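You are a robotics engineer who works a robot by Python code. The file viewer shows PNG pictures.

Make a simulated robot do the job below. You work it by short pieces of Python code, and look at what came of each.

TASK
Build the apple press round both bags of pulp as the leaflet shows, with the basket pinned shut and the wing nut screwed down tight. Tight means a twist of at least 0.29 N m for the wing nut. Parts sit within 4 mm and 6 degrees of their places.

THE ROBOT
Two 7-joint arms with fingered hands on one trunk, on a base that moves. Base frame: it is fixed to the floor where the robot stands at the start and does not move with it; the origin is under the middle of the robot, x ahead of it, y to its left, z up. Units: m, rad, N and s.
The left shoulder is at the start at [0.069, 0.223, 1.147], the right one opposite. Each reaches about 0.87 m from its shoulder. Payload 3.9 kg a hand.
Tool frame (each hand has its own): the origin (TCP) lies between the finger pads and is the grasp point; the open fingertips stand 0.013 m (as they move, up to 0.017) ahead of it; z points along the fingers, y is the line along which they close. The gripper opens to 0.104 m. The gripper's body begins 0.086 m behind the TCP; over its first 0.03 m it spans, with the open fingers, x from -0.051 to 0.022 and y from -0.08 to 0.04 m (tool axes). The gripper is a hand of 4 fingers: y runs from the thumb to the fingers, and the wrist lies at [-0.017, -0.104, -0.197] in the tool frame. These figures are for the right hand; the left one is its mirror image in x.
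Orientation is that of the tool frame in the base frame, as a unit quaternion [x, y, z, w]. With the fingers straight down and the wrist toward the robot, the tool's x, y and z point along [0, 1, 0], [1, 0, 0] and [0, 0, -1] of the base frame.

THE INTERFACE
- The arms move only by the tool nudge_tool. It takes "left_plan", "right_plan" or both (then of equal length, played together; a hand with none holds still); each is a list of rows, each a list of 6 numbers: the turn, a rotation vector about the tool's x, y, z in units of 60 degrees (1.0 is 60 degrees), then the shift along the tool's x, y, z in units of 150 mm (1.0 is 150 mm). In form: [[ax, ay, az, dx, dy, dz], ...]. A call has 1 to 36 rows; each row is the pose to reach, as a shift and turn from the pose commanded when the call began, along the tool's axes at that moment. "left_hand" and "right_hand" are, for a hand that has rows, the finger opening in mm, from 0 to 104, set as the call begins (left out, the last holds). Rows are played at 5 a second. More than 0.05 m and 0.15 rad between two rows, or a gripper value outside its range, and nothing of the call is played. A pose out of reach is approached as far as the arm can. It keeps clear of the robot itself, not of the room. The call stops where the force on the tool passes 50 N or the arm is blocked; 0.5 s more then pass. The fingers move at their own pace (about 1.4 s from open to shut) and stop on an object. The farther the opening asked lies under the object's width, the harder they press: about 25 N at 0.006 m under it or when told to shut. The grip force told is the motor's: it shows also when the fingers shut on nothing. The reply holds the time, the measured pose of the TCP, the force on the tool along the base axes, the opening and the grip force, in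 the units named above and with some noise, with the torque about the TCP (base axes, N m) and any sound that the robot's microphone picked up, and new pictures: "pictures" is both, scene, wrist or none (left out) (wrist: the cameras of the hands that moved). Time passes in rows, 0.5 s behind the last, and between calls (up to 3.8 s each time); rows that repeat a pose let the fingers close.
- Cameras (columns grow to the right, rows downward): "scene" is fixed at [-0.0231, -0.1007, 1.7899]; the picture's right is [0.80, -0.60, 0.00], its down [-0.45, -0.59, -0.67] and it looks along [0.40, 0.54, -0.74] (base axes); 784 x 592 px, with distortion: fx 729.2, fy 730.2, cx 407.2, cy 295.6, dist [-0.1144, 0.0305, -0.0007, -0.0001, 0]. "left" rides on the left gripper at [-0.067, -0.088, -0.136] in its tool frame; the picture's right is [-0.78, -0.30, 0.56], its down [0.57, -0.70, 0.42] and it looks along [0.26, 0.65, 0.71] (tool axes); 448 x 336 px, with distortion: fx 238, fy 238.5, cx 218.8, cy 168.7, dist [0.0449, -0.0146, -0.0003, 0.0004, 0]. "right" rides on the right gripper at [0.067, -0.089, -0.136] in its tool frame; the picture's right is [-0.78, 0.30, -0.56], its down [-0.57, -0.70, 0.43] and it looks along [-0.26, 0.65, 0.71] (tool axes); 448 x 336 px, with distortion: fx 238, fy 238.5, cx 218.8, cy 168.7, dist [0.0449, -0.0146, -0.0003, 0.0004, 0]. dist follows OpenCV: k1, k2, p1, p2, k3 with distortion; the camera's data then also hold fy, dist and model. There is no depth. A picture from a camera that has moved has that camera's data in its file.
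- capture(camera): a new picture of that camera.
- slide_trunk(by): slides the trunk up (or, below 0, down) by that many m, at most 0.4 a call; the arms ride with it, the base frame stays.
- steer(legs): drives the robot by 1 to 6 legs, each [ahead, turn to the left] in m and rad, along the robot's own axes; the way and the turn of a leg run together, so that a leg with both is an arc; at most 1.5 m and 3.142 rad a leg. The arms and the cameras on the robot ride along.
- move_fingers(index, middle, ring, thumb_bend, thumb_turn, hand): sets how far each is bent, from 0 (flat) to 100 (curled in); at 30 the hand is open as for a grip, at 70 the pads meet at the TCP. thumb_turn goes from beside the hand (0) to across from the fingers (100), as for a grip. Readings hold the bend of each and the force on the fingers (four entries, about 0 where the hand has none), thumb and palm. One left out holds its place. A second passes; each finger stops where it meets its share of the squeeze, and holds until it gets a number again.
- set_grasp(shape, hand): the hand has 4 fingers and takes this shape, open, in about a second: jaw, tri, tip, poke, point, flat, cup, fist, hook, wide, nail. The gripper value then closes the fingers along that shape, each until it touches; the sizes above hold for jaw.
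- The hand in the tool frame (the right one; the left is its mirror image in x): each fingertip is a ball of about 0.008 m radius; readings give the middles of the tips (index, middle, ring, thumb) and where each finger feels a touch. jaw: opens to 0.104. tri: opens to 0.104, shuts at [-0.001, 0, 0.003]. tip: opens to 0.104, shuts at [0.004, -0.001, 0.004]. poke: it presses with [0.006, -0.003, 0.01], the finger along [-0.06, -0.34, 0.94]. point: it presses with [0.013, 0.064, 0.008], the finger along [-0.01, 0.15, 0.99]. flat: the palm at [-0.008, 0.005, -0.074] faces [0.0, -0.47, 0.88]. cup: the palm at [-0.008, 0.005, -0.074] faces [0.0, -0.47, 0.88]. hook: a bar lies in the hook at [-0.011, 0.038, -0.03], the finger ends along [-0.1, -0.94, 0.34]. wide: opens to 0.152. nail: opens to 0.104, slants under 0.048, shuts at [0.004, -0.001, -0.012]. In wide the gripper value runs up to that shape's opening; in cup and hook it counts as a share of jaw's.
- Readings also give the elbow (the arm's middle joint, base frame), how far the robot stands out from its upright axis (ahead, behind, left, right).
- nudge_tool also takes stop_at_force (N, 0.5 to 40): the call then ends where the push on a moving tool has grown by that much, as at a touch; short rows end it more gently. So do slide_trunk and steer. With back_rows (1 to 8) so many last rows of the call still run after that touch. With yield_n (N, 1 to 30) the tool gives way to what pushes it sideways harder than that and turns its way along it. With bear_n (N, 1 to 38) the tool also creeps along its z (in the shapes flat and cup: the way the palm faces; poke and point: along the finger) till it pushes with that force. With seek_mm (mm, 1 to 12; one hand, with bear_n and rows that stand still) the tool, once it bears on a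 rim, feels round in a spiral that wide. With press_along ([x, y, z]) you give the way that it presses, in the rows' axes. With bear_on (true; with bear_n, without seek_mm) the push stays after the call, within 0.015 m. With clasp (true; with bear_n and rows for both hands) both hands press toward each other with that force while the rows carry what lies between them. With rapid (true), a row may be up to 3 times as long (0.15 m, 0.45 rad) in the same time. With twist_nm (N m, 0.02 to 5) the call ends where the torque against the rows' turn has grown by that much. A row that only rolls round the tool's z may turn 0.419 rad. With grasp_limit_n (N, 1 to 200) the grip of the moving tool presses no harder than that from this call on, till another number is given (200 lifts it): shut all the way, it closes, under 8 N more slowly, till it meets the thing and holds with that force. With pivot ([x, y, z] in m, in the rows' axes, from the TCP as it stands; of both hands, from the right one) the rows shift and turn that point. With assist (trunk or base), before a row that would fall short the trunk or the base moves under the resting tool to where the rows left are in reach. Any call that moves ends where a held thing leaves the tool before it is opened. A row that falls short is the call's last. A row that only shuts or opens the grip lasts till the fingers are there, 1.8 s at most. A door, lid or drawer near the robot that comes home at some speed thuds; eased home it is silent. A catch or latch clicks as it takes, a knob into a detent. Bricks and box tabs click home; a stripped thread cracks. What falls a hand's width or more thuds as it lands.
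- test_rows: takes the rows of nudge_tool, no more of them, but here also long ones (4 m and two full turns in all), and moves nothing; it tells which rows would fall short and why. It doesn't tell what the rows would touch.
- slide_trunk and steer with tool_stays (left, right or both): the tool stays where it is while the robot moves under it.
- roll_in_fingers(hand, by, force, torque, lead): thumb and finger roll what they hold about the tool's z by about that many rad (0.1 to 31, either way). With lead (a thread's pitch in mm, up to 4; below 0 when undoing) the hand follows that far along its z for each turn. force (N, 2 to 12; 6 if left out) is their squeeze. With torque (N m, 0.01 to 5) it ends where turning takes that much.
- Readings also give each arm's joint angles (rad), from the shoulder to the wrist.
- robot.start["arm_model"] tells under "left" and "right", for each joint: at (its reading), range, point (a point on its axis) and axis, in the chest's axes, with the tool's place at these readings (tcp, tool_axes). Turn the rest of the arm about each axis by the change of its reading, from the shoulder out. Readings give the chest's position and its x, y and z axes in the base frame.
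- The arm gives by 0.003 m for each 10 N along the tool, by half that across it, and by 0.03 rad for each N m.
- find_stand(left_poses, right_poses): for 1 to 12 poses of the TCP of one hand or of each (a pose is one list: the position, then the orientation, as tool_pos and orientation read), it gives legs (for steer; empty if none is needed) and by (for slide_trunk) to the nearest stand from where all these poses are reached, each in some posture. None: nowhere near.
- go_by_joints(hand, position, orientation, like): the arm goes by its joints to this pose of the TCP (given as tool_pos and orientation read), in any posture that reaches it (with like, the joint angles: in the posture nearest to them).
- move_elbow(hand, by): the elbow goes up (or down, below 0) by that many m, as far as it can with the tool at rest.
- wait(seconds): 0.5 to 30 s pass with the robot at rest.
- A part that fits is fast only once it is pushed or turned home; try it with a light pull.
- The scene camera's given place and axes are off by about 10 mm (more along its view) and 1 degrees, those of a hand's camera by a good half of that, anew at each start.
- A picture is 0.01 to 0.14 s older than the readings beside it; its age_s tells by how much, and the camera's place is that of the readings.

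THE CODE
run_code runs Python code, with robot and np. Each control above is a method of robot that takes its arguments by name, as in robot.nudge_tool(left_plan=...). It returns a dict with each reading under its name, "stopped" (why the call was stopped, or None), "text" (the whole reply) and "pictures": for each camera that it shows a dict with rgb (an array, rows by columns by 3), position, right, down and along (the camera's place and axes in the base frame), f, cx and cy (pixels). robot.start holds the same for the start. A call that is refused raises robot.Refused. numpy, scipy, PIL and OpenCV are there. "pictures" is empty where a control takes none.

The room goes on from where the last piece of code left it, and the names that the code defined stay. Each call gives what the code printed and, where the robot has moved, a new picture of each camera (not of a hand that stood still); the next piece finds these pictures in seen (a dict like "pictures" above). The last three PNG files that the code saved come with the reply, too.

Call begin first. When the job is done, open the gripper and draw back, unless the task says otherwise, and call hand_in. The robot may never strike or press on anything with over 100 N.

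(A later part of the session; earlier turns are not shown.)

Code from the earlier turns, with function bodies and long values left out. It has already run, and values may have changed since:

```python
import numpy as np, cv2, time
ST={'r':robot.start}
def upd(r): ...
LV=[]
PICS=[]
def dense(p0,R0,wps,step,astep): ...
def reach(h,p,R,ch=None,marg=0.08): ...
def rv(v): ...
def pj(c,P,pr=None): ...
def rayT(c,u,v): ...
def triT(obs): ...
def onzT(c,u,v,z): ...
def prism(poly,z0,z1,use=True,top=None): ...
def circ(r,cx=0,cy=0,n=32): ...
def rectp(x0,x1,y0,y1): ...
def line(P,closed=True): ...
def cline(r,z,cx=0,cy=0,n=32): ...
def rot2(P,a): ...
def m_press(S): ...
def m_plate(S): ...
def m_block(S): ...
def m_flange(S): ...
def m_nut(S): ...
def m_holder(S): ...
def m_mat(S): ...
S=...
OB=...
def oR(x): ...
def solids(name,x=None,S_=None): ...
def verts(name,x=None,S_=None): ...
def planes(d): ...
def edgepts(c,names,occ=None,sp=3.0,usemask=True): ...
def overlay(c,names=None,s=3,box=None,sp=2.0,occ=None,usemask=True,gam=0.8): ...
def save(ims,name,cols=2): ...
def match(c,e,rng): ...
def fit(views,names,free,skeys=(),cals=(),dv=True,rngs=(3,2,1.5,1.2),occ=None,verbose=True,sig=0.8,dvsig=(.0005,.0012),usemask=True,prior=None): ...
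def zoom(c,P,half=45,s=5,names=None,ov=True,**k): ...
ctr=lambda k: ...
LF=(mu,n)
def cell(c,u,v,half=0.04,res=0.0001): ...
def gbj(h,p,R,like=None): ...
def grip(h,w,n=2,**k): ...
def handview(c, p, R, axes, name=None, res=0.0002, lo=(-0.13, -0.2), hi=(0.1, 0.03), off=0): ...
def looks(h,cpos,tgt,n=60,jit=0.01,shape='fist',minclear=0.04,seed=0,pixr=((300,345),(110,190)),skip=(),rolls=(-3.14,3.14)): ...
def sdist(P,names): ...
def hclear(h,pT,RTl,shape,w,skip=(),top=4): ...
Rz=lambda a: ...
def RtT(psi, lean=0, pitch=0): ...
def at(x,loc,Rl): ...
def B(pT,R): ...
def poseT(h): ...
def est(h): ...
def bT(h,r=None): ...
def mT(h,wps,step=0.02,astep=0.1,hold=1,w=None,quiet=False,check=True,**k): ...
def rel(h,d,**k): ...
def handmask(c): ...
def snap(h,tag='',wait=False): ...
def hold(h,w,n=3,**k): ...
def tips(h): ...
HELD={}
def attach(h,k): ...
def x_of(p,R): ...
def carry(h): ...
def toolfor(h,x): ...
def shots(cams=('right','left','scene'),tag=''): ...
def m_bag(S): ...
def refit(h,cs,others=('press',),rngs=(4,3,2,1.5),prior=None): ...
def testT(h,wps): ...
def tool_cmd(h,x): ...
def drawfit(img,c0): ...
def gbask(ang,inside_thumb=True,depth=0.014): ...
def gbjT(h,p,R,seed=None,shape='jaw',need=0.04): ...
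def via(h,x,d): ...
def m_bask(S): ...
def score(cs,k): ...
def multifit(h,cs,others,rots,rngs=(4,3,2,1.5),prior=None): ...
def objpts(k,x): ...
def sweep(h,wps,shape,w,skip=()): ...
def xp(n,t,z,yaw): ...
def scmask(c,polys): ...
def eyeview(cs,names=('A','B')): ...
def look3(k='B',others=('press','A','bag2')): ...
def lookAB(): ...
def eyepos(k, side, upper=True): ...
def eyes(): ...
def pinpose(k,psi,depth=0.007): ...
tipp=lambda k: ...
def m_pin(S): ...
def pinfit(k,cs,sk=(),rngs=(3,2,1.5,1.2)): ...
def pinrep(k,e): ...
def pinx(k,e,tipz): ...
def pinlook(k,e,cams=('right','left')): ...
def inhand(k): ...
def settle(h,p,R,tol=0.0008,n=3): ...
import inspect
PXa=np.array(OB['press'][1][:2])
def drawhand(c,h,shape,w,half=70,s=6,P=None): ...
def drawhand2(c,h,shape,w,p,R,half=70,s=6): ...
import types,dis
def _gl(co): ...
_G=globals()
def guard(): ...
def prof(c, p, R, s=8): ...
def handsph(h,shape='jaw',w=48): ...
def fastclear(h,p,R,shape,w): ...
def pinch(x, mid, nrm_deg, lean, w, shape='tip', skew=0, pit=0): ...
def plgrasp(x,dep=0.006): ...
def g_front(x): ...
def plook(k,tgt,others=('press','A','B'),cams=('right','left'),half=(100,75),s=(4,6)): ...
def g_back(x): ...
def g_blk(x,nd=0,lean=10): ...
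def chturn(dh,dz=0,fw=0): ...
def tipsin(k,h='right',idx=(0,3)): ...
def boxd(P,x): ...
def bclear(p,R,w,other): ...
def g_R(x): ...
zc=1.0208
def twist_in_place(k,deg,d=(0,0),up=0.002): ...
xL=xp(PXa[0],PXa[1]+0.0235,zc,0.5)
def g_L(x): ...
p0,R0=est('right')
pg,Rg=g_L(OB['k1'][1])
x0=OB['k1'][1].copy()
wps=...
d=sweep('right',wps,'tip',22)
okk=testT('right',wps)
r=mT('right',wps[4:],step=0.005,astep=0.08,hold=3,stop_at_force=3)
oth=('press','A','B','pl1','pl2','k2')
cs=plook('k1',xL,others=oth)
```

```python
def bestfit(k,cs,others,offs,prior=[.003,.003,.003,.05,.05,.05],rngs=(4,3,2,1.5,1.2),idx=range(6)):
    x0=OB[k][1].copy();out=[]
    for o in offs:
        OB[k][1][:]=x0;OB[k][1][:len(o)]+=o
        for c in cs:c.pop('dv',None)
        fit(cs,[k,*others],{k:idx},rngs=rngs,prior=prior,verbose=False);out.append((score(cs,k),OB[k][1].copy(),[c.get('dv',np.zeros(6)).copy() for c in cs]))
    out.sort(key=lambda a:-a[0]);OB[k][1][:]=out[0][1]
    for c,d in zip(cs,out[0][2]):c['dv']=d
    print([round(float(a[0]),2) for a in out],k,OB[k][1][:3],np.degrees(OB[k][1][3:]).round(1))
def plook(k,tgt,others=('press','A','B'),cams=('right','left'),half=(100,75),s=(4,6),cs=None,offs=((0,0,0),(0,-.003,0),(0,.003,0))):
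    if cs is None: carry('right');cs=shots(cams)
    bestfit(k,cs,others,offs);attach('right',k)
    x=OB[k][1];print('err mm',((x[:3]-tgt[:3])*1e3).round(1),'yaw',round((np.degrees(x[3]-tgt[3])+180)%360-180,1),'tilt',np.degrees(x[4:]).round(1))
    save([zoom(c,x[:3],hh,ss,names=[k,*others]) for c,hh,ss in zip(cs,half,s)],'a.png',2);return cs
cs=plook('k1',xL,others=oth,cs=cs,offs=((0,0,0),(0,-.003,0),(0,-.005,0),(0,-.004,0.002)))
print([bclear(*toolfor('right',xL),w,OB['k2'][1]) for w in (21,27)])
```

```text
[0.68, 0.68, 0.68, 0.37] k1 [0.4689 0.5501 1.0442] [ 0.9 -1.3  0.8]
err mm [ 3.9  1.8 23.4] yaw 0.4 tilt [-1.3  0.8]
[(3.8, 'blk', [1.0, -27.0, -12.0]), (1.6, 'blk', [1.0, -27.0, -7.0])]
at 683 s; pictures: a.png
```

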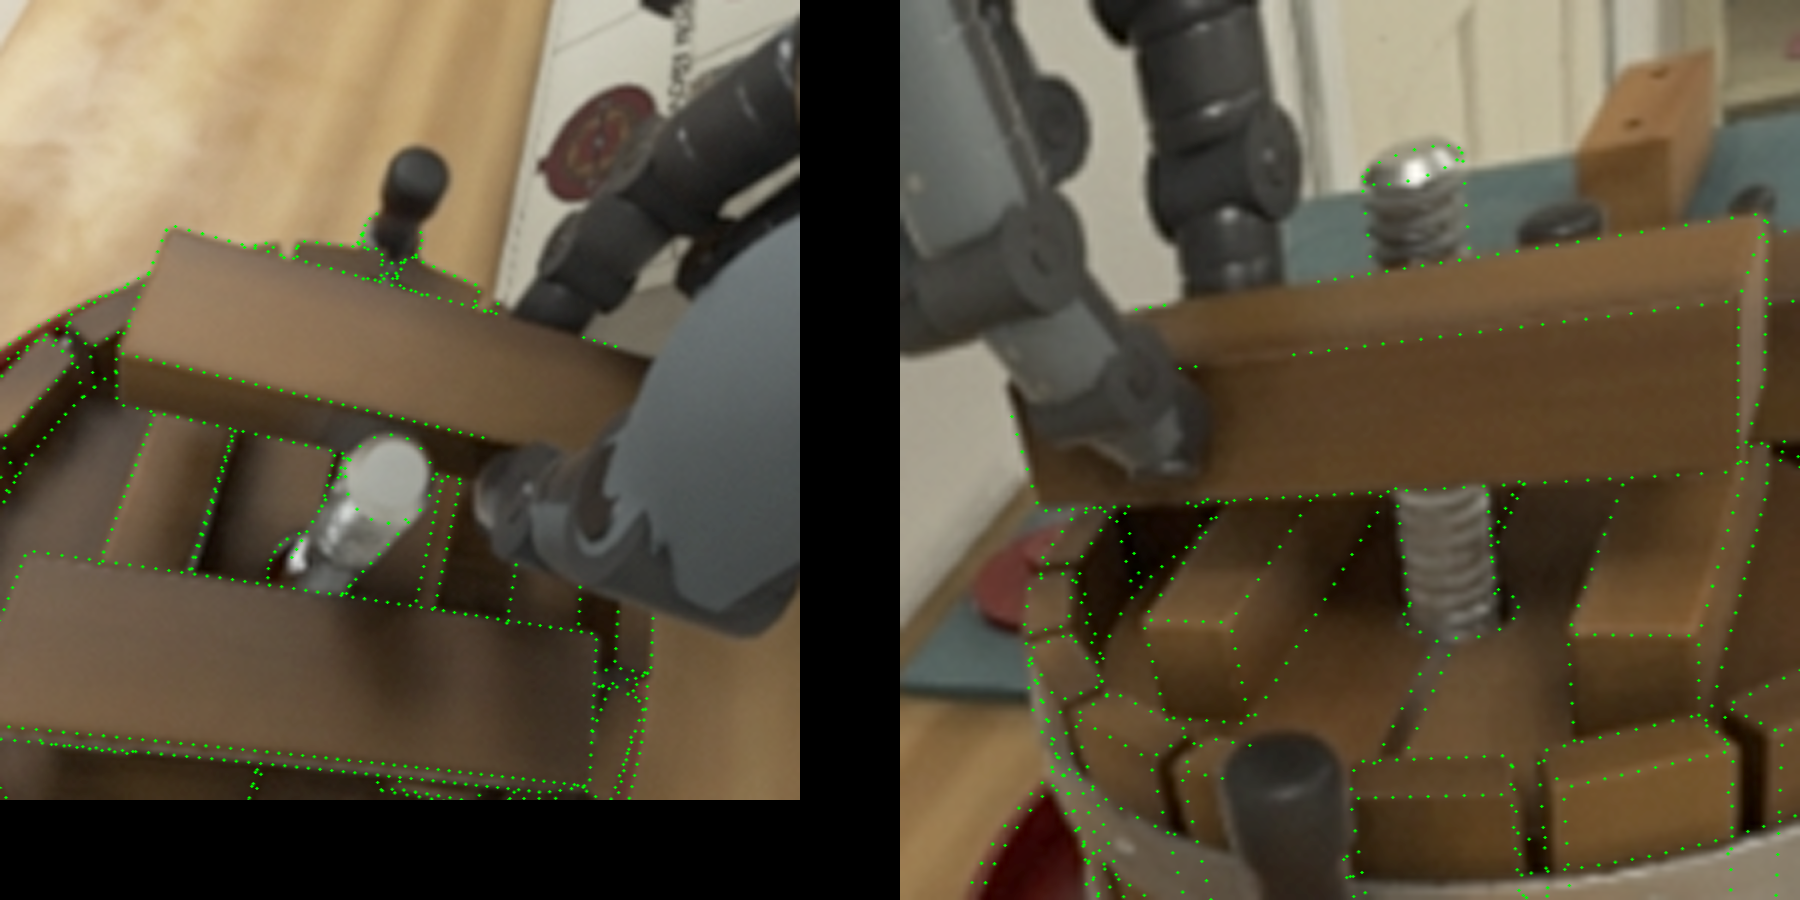

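```python
xLa=xL.copy();xLa[3]=np.radians(2.8);xLa[1]-=0.0003
r=mT('right',[via('right',xLa,[0,0.001,0.012]),via('right',xLa,[0,0,0.004])],step=0.002,astep=0.02,hold=3,stop_at_force=2.5)
cs=plook('k1',xLa,others=oth)
r=mT('right',[via('right',xLa,[0,0,0.003])],step=0.001,astep=0.02,hold=2,stop_at_force=2)
r=rel('right',[0,0,-0.006],step=0.001,hold=2,stop_at_force=2)
cs=plook('k1',xLa,others=oth)
```

```text
right t 686.2 p [0.4927 0.5518 1.0437] psi 78.9 z [-0.212 -0.011 -0.977] F [ 1.4 -0.1  0.5] T [-0.02  0.01  0.03] w 0.0192 g 14.6 ff [14.8, 0.0, 0.1, 0.0, 14.7, 0.0] 
[0.61, 0.61, 0.61] k1 [0.4655 0.5493 1.0244] [ 3.  -0.4 -0.4]
err mm [0.4 1.2 3.6] yaw 0.2 tilt [-0.4 -0.4]
right t 687.7 p [0.4928 0.5487 1.0435] psi 78.7 z [-0.217  0.001 -0.976] F [-0.1  0.3  0.3] T [-0.01 -0.02  0.02] w 0.0192 g 13.7 ff [14.7, 0.0, 0.0, 0.0, 14.7, 0.1] 
right t 689.3 p [0.4912 0.5504 1.0406] psi 78.9 z [-0.22  -0.003 -0.976] F [-0.1  1.1  1.2] T [0.03 0.   0.  ] w 0.0193 g 14.0 ff [14.7, 0.1, 0.1, 0.0, 14.8, 0.0] STOP: stopped in row 5 (right hand): the force on the tool changed by as much as was asked; the commanded pose now lies on the row's line, as far along as the tool got
    ["stopped in row 5 (right hand): the force on the tool changed by as much as was asked; the commanded pose now lies on the row's line, as far along as the tool got"]
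[0.62, 0.62, 0.62] k1 [0.4646 0.5484 1.0215] [ 2.7 -0.4 -0.2]
err mm [-0.5  0.3  0.7] yaw -0.1 tilt [-0.4 -0.2]
at 690 s; pictures: scene, right, a.png
```

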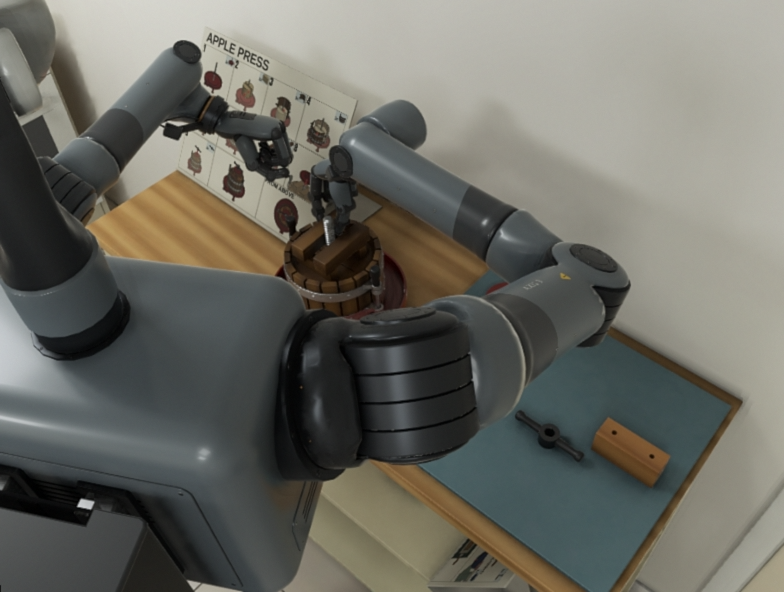

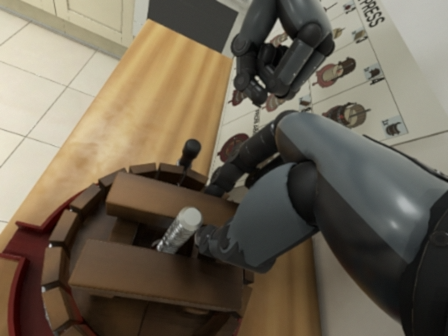

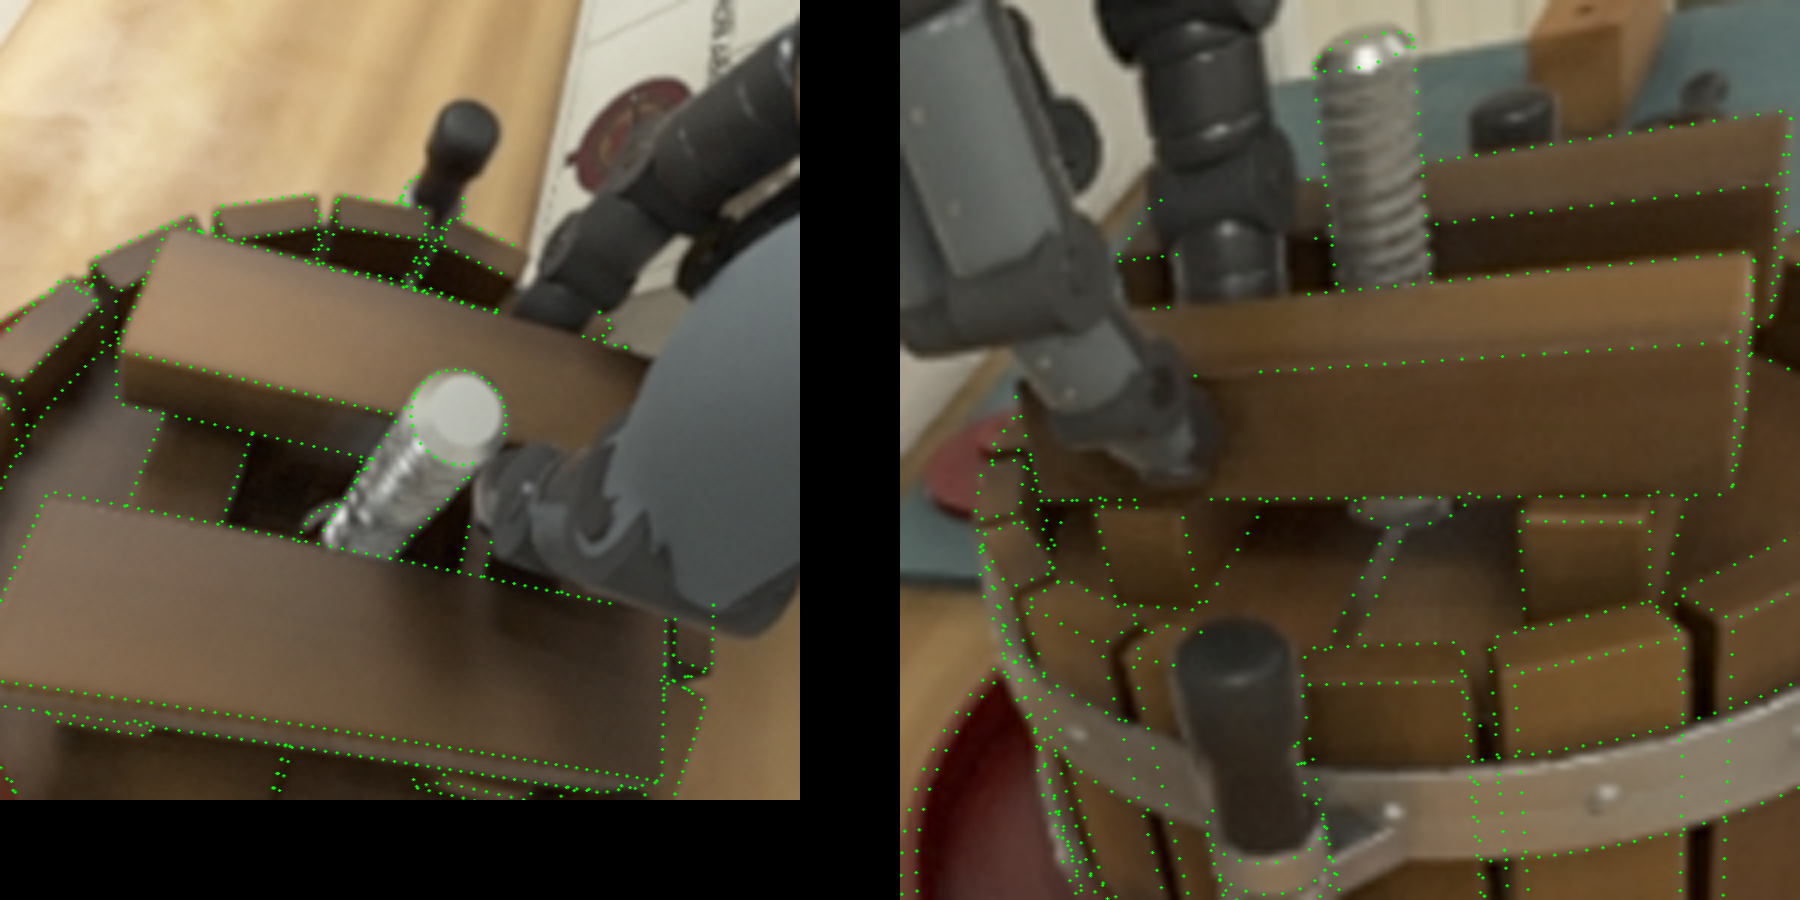

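```python
r=hold('right',0,3,grasp_limit_n=5)
r=hold('right',31,4);HELD.pop('right',None);tips('right');tipsin('k1')
p0,R0=est('right')
wps=[(p0+[0.0005,-0.0007,0.003],R0),(p0+[0.002,-0.001,0.014],R0),(p0+[0.008,-0.001,0.028],R0),(p0+[0.03,-0.02,0.06],R0)]
print([hclear('right',p,R,'tip',31,top=1)[0][:2] for p,R in dense(p0,R0,wps,0.006,0.06)])
r=mT('right',wps,step=0.003,hold=2,stop_at_force=3,grasp_limit_n=200)
cs=shots(('right','left'))
OB['k1'][1][3]=np.radians(0.5)
bestfit('k1',cs,oth,[(0,0,0,0),(0,0.002,0,0),(0,0,0,-0.03),(0,0,0,0.03)])
fit(cs,['k1',*oth],{'k1':range(6),'k2':range(6)},rngs=(2,1.5),prior=[.003,.003,.003,.05,.05,.05])
print((OB['k1'][1][:2]-PXa)*1e3,(OB['k2'][1][:2]-PXa)*1e3)
save([zoom(c,OB['k1'][1][:3],hh,ss,names=['k1','k2','pl1','pl2','press']) for c,hh,ss in zip(cs,(100,75),(4,6))],'a.png',2)
```

```text
right t 690.7 p [0.4913 0.5505 1.0408] psi 78.9 z [-0.218 -0.004 -0.976] F [-0.5 -0.2  0.2] T [-0.02  0.    0.02] w 0.018 g 6.1 ff [7.3, 0.0, 0.0, 0.0, 7.1, 0.1] 
right t 692.5 p [0.4912 0.5505 1.0404] psi 78.9 z [-0.218 -0.004 -0.976] F [ 0.1 -0.5  0.2] T [-0.02  0.04 -0.01] w 0.0299 g 0.0 ff [0.1, 0.1, 0.0, 0.0, 0.0, 0.0] 
tips [[9.3, 22.0, 5.2], [-11.0, -4.5, -46.3], [-30.2, -7.0, -53.8], [-0.8, -25.0, 2.9]] [58.0, 93.0, 95.0, 58.0, 100.0] {}
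tips in k1 [[22.0, 24.4, 14.9], [20.9, -23.7, 16.9]]
[(-0.7, 'k2'), (1.0, 'k2'), (3.2, 'k2'), (4.4, 'k1'), (8.2, 'k1'), (12.3, 'k1'), (15.4, 'k1'), (19.4, 'k1'), (22.8, 'press'), (26.0, 'press'), (29.1, 'press'), (32.3, 'press'), (35.5, 'press'), (38.6, 'press')]
right t 698.5 p [0.5207 0.53   1.0996] psi 78.9 z [-0.218 -0.004 -0.976] F [1.  0.4 0. ] T [ 0.01 -0.   -0.01] w 0.0299 g 0.1 ff [0.1, 0.1, 0.0, 0.0, 0.0, 0.1] 
[0.61, 0.61, 0.61, 0.61] k1 [0.4643 0.5488 1.021 ] [ 1.1 -1.8 -0. ]
n 3066 median|e| 0.33
  k1 [0.4643 0.5486 1.0211] [ 1.1 -1.8 -0.1] sd [0.12, 0.2, 0.12, 0.17, 0.48, 0.19]
  k2 [0.4657 0.499  1.0212] [ 0.7 -2.  -0.1] sd [0.12, 0.13, 0.15, 0.14, 0.33, 0.23]
[-0.7282 23.7637] [  0.6304 -25.8839]
at 699 s; pictures: scene, right, a.png
```

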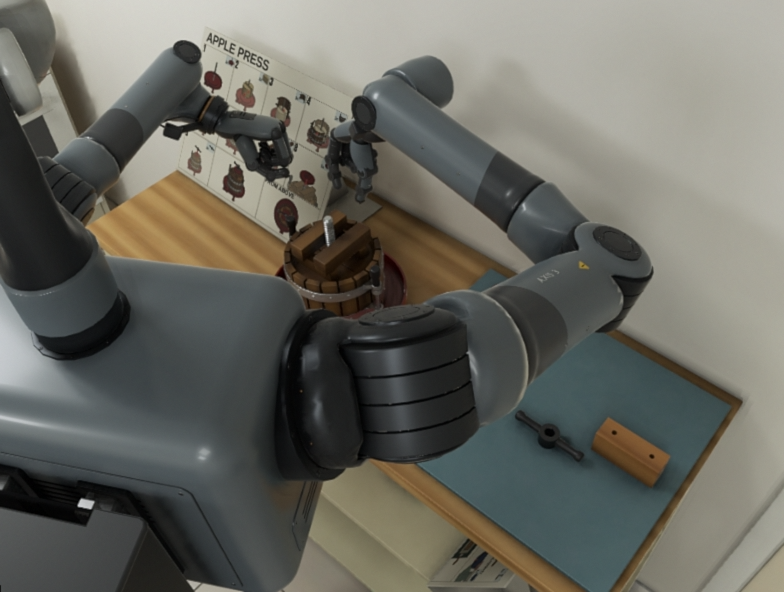

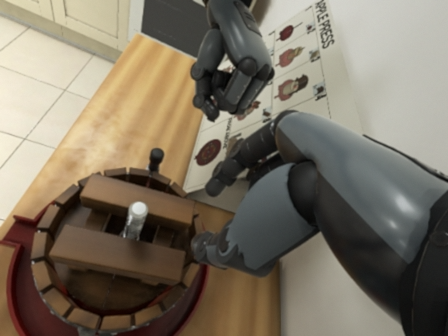

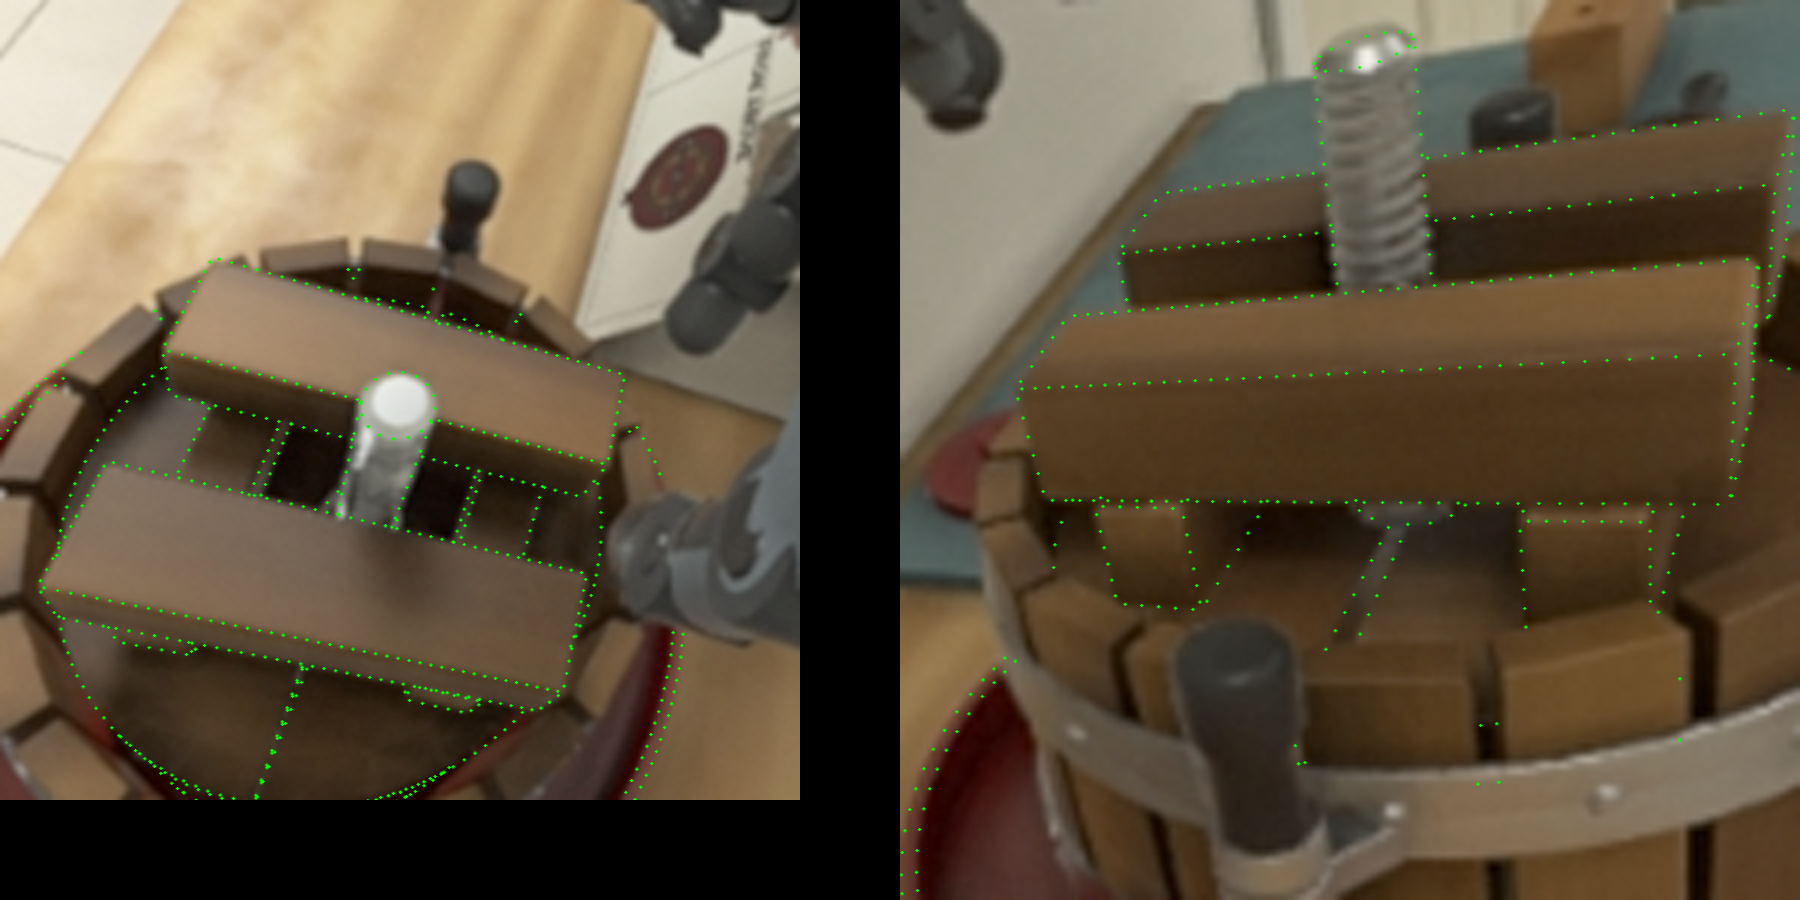

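```python
p0,R0=est('right')
r=mT('right',[(np.array([0.50,0.44,1.10]),RtT(85,5))],step=0.015,hold=3)
cs2=shots(('right','scene'))
for k in('k1','k2'): OB[k][1][4:]=0
S0=dict(S)
fit(cs+cs2[:1],['k1',*oth],{'k1':(0,1,2,3),'k2':(0,1,2,3)},skeys=('kW','kH','kL'),rngs=(2,1.5,1.2),prior=[.003,.003,.003,.05,.05,.05])
print((OB['k1'][1][:2]-PXa)*1e3,(OB['k2'][1][:2]-PXa)*1e3)
save([zoom(c,OB['k2'][1][:3],hh,ss,names=['k1','k2','pl1','pl2','press']) for c,hh,ss in zip(cs2,(100,55),(4,8))],'a.png',2)
```

```text
right t 701.1 p [0.5011 0.4405 1.0994] psi 84.5 z [-0.095  0.015 -0.995] F [-0.2 -0.2  0.4] T [ 0.    0.01 -0.01] w 0.0299 g 0.0 ff [0.1, 0.0, 0.0, 0.1, 0.1, 0.0] 
n 4349 median|e| 0.35
  k1 [0.4644 0.5491 1.0208] [1.1 0.  0. ] sd [0.14, 0.11, 0.19, 0.16]
  k2 [0.4658 0.4997 1.0206] [0.6 0.  0. ] sd [0.13, 0.09, 0.24, 0.15]
{'kW': 24.3, 'kH': 24.2, 'kL': 99.6}
[-0.683  24.2719] [  0.6933 -25.2102]
at 702 s; pictures: scene, right, a.png
```

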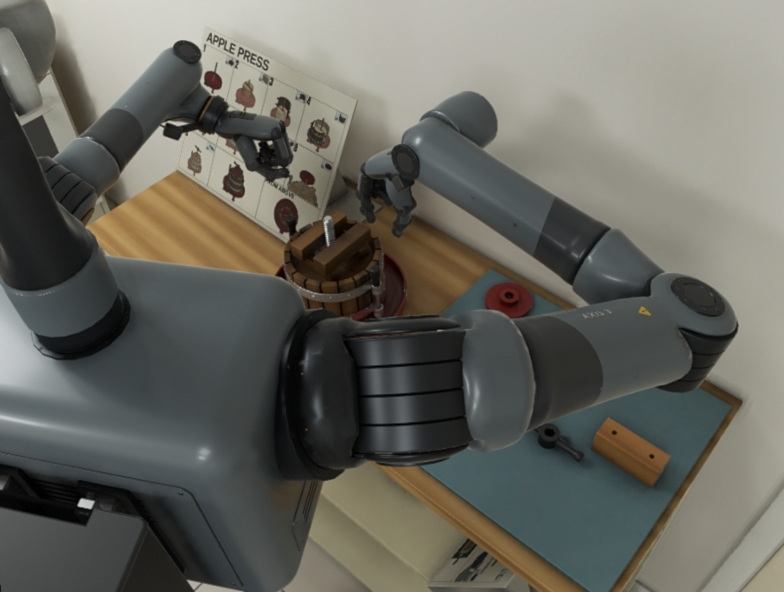

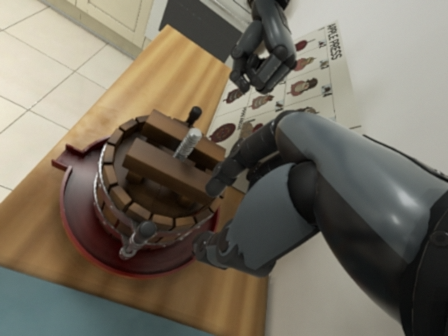

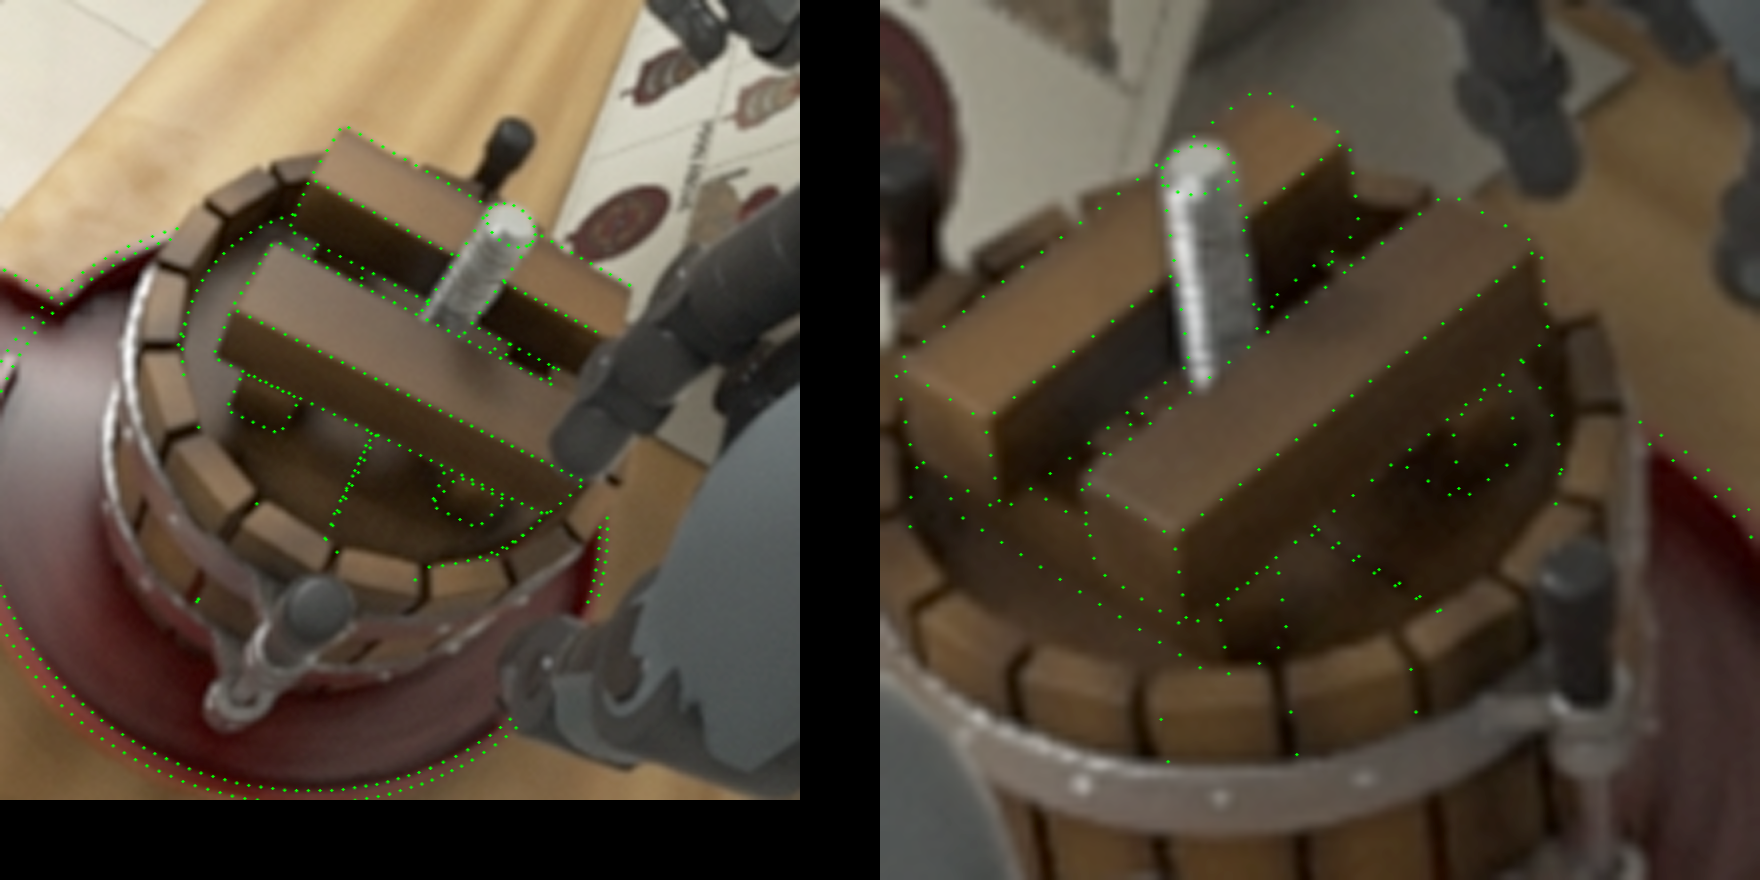

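```python
print(type(LV),LV if not isinstance(LV,(list,dict)) else len(LV),LF)
print([k for k,f in _G.items() if isinstance(f,types.FunctionType) and f.__globals__ is _G and ('LF' in _gl(f.__code__) or 'LV' in _gl(f.__code__) or 'L1' in _gl(f.__code__))])
print([(i,c['cam'],c.get('tag')) for i,c in enumerate(PICS) if c.get('tag')])
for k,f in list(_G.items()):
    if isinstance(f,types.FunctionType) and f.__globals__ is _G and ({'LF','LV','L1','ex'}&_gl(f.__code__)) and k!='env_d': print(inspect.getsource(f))
```

```text
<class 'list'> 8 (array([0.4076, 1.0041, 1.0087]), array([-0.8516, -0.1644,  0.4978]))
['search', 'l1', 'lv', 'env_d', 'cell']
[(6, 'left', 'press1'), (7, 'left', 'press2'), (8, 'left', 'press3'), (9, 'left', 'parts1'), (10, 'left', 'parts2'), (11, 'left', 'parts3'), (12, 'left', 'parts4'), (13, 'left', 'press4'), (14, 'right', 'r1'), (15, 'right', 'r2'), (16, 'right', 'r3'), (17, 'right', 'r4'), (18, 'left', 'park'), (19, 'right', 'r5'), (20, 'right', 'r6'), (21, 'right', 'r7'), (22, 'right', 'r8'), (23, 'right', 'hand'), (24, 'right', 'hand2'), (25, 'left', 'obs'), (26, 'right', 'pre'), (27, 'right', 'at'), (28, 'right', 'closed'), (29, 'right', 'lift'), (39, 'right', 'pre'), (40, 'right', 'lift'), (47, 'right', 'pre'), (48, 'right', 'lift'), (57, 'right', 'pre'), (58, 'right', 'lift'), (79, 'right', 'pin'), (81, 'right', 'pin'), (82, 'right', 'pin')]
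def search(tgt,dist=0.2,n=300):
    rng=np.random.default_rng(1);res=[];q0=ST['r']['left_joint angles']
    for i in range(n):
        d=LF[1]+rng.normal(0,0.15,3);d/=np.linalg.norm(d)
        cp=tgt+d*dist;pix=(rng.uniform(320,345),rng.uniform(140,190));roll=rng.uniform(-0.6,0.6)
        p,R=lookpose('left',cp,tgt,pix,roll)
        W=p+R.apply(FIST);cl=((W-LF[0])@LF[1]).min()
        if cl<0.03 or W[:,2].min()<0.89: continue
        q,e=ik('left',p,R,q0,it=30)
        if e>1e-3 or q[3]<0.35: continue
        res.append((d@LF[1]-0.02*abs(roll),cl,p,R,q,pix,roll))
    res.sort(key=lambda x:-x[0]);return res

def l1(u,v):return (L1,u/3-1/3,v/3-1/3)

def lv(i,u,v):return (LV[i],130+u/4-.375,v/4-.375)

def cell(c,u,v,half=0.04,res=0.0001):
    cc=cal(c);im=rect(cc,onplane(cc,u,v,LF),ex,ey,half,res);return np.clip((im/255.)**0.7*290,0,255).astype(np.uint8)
at 702 s; pictures: none, as the robot has not moved
```

```python
cL=cs[1]
ims=[cv2.resize(np.ascontiguousarray(c['rgb']),(448,336)) for c in LV]
save(ims,'a.png',4)
```

```text
at 702 s; pictures: a.png
```

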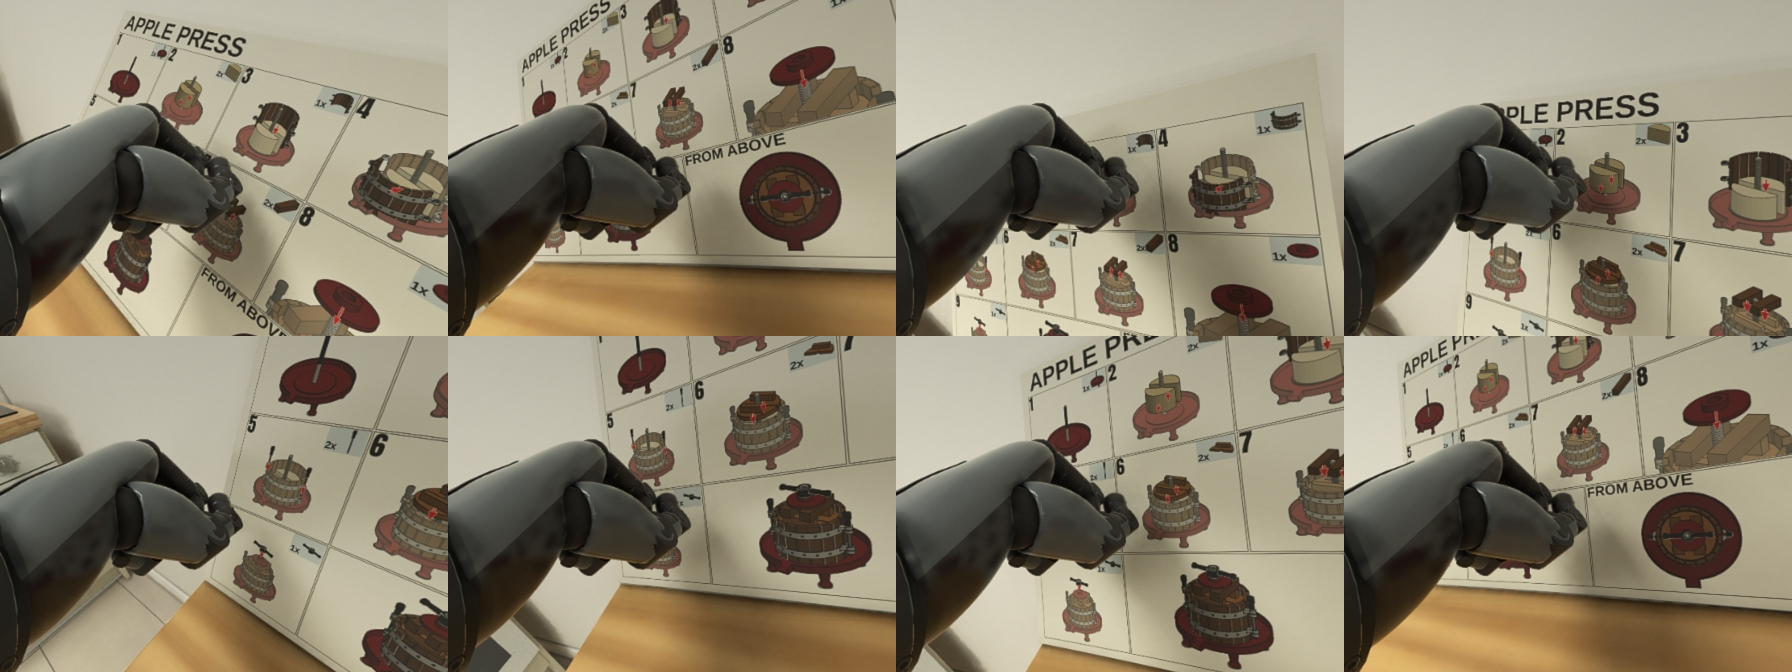

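```python
ims=[cell(LV[1],342,197,half=0.024,res=0.00005),cell(LV[7],343,200,half=0.024,res=0.00005)]
ims=[np.clip((im.astype(float)-30)*1.8,0,255).astype(np.uint8) for im in ims]
save(ims,'a.png',2)
```

```text
at 702 s; pictures: a.png
```

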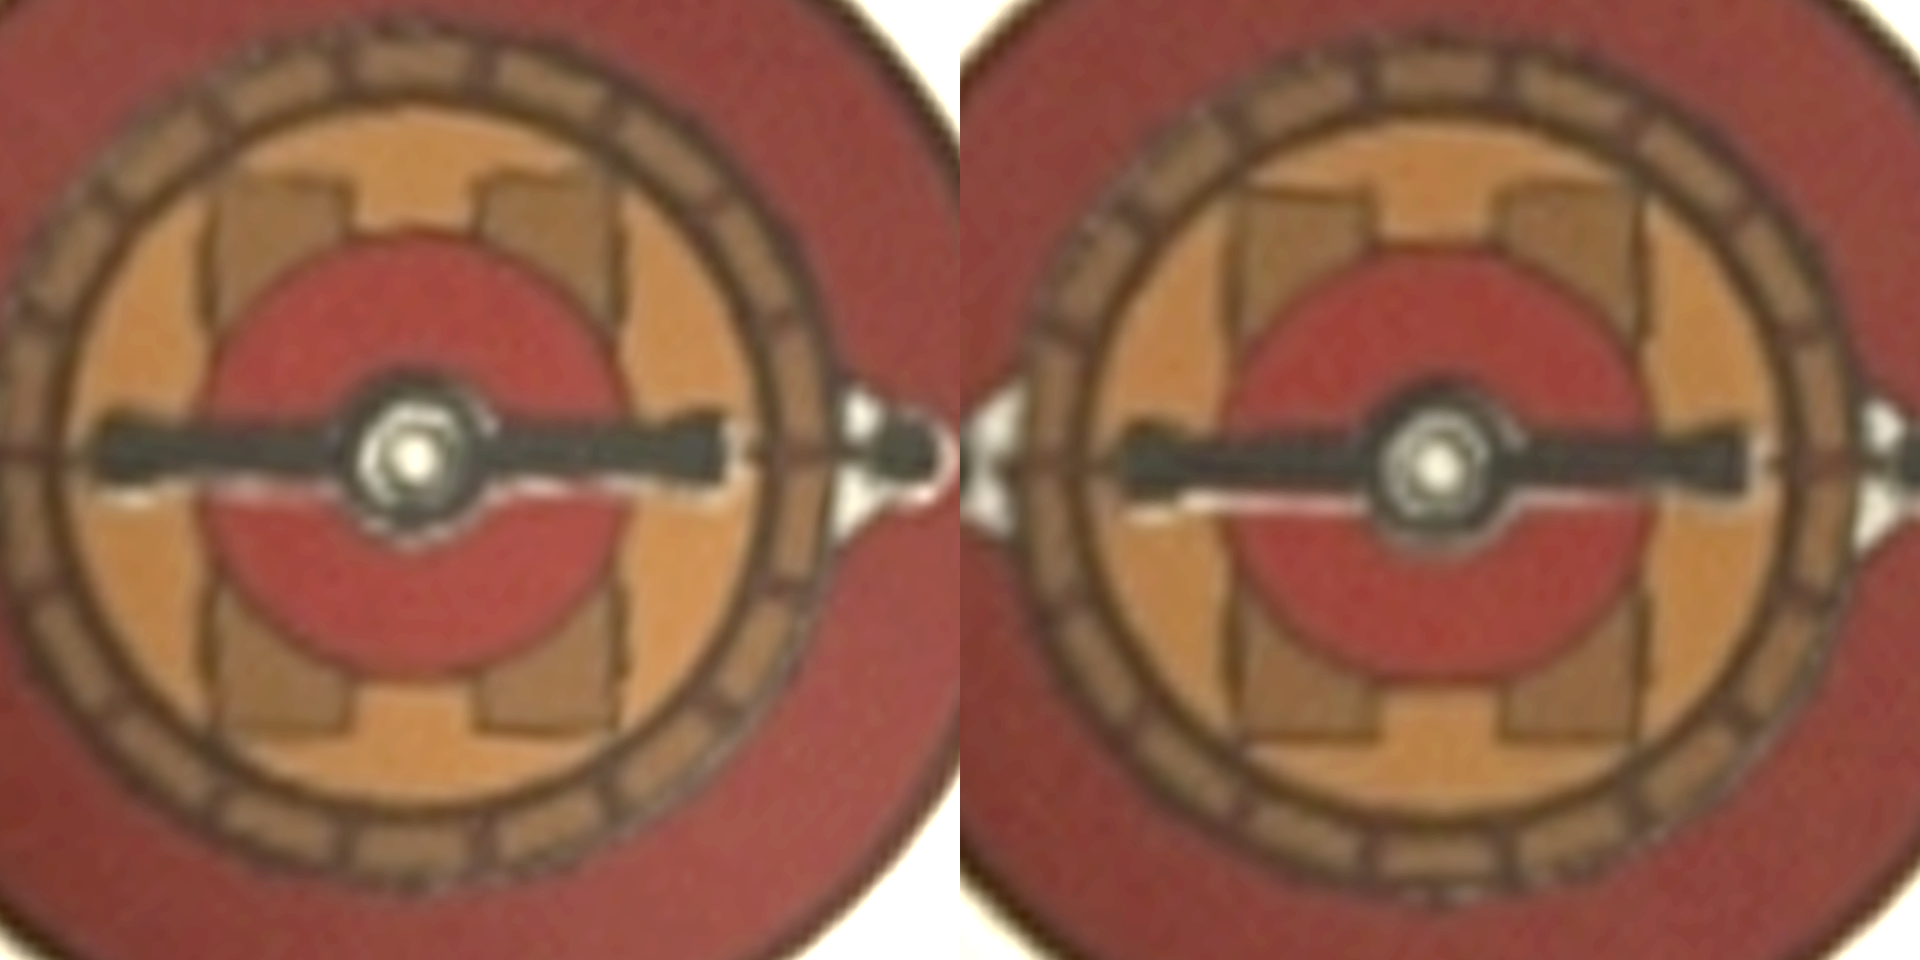

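```python
def pushpose(k,Rr,pt,dirn,w=6):
    # tool pose at which the hand just touches object k, index tip at pt (other two coords), moving along dirn
    L=handsph('right','tip',w);tipc=np.array([7.9,11.5,3.6])/1e3;p=np.array(pt,float)-Rr.apply(tipc)-np.array(dirn)*0.03
    for i in range(60):
        d=(sdist(p+Rr.apply(L[:,:3]),[k])[k]-L[:,3]);m=d.min()
        if m<1e-4:break
        p=p+np.array(dirn)*m
    return p,(L[d.argmin(),:3]*1e3).round()
x2=OB['k2'][1]
for pit in(-15,-25,-35):
    Rr=RtT(90,0,pit);pc,wh=pushpose('k2',Rr,[x2[0],x2[1]-0.012,1.0385],[0,1,0]);print(pit,pc,wh,hclear('right',pc,Rr,'tip',6,skip=('k2',),top=3),reach('right',*B(pc,Rr)))
Rr=RtT(90,0,-25);pc,wh=pushpose('k2',Rr,[x2[0],x2[1]-0.012,1.0385],[0,1,0])
p0,R0=est('right');wps=[(pc+[0,-0.004,0.03],Rr),(pc+[0,-0.003,0],Rr)]
print([hclear('right',p,R,'tip',6,top=1)[0][:2] for p,R in dense(p0,R0,wps,0.008,0.1)])
```

```text
-15 [0.4737 0.4604 1.039 ] [11. 22. -8.] [(-1.7, 'pin2', [0.0, -15.0, -2.0]), (7.6, 'A', [0.0, -15.0, 9.0]), (7.7, 'B', [0.0, -15.0, 9.0])] [ 0.4043  0.949  -0.708   2.1125  1.0678 -0.7529 -0.1134]
-25 [0.4737 0.4639 1.0369] [10. 20. -5.] [(-2.6, 'pin2', [0.0, -18.0, -7.0]), (3.5, 'A', [0.0, -15.0, 9.0]), (5.1, 'B', [0.0, -15.0, 9.0])] [ 0.3758  1.0317 -0.7654  2.1102  1.155  -0.4681 -0.1996]
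-35 [0.4737 0.4664 1.0349] [10. 20. -5.] [(-6.4, 'pin2', [1.0, -24.0, -16.0]), (-0.1, 'A', [0.0, -15.0, 9.0]), (3.3, 'B', [-0.0, -12.0, 3.0])] [ 0.5939  1.2066 -1.1125  2.0932  1.3231 -0.0168 -0.2606]
[(37.8, 'k2'), (33.3, 'k2'), (28.9, 'k2'), (24.4, 'k2'), (20.0, 'k2'), (15.6, 'k2'), (8.1, 'k2'), (5.4, 'pin2'), (0.4, 'pin2'), (-4.6, 'pin2')]
at 702 s; pictures: none, as the robot has not moved
```

```python
upd(robot.set_grasp(shape='jaw',hand='right'));r=hold('right',90,3,quiet=True);tips('right')
Rr=RtT(90,0,0);th=np.array(ST['r']['right_fingertips'][3])
pc=np.array([x2[0]+0.006,x2[1]-S['kW']/2-0.008,1.037])-Rr.apply(th);print(pc)
p0,R0=est('right');wps=[(np.array([0.48,0.47,1.125]),Rr),(pc+[0.002,-0.004,0.08],Rr),(pc+[0.002,-0.004,0.02],Rr),(pc+[0.002,-0.004,0],Rr)]
print([hclear('right',p,R,'jaw',90,top=1)[0][:2] for p,R in dense(p0,R0,wps,0.015,0.1)],hclear('right',pc,Rr,'jaw',90))
r=mT('right',wps[:3],step=0.012,hold=2,stop_at_force=3)
r=mT('right',wps[3:],step=0.003,hold=3,stop_at_force=1.5)
def k2look():
    global cs
    cs=shots(('right','left'));fit(cs,['k1',*oth],{'k1':(0,1,3),'k2':(0,1,3)},rngs=(3,2,1.5,1.2),prior=[.003,.003,.003,.05,.05,.05],verbose=False)
    print('k1',((OB['k1'][1][:2]-PXa)*1e3).round(1),np.degrees(OB['k1'][1][3]).round(1),'k2',((OB['k2'][1][:2]-PXa)*1e3).round(1),np.degrees(OB['k2'][1][3]).round(1));tipsin('k2',idx=(3,))
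    save([zoom(c,OB['k2'][1][:3],hh,ss,names=['k1','k2']) for c,hh,ss in zip(cs,(110,75),(4,6))],'a.png',2)
k2look()
```

```text
tips [[11.1, 48.0, 6.7], [-11.3, 53.4, 3.2], [-34.3, 53.0, 1.3], [0.5, -53.1, 3.0]] [36.0, 35.0, 35.0, 37.0, 98.0] {}
[0.4723 0.5326 1.04  ]
[(18.2, 'press'), (25.6, 'press'), (34.2, 'press'), (32.9, 'press'), (31.7, 'press'), (30.4, 'press'), (35.5, 'press'), (35.5, 'press'), (32.9, 'k1'), (17.9, 'k1'), (5.0, 'k2'), (4.2, 'k2'), (4.2, 'k2')] [(0.2, 'k2', [1.0, -53.0, 2.0]), (10.0, 'pin1', [13.0, 56.0, -8.0]), (10.2, 'pl2', [1.0, -53.0, 2.0]), (12.9, 'A', [12.0, 52.0, 4.0])]
right t 710.8 p [0.4746 0.5273 1.0609] psi 90.1 z [-0.004 -0.004 -1.   ] F [-0.2 -0.6 -1.2] T [0.   0.02 0.  ] w 0.0903 g 0.1 ff [0.0, 0.1, 0.1, 0.1, 0.0, 0.0] 
right t 713.0 p [0.4727 0.5273 1.04  ] psi 90.2 z [ 0.002 -0.002 -1.   ] F [ 0.1 -0.   0.2] T [-0.01  0.01  0.01] w 0.0903 g 0.1 ff [0.1, 0.1, 0.0, 0.0, 0.0, 0.1] 
k1 [-0.7 24.3] 1.1 k2 [  0.7 -25. ] 0.7
tips in k2 [[6.3, -25.7, 16.6]]
at 714 s; pictures: scene, right, a.png
```

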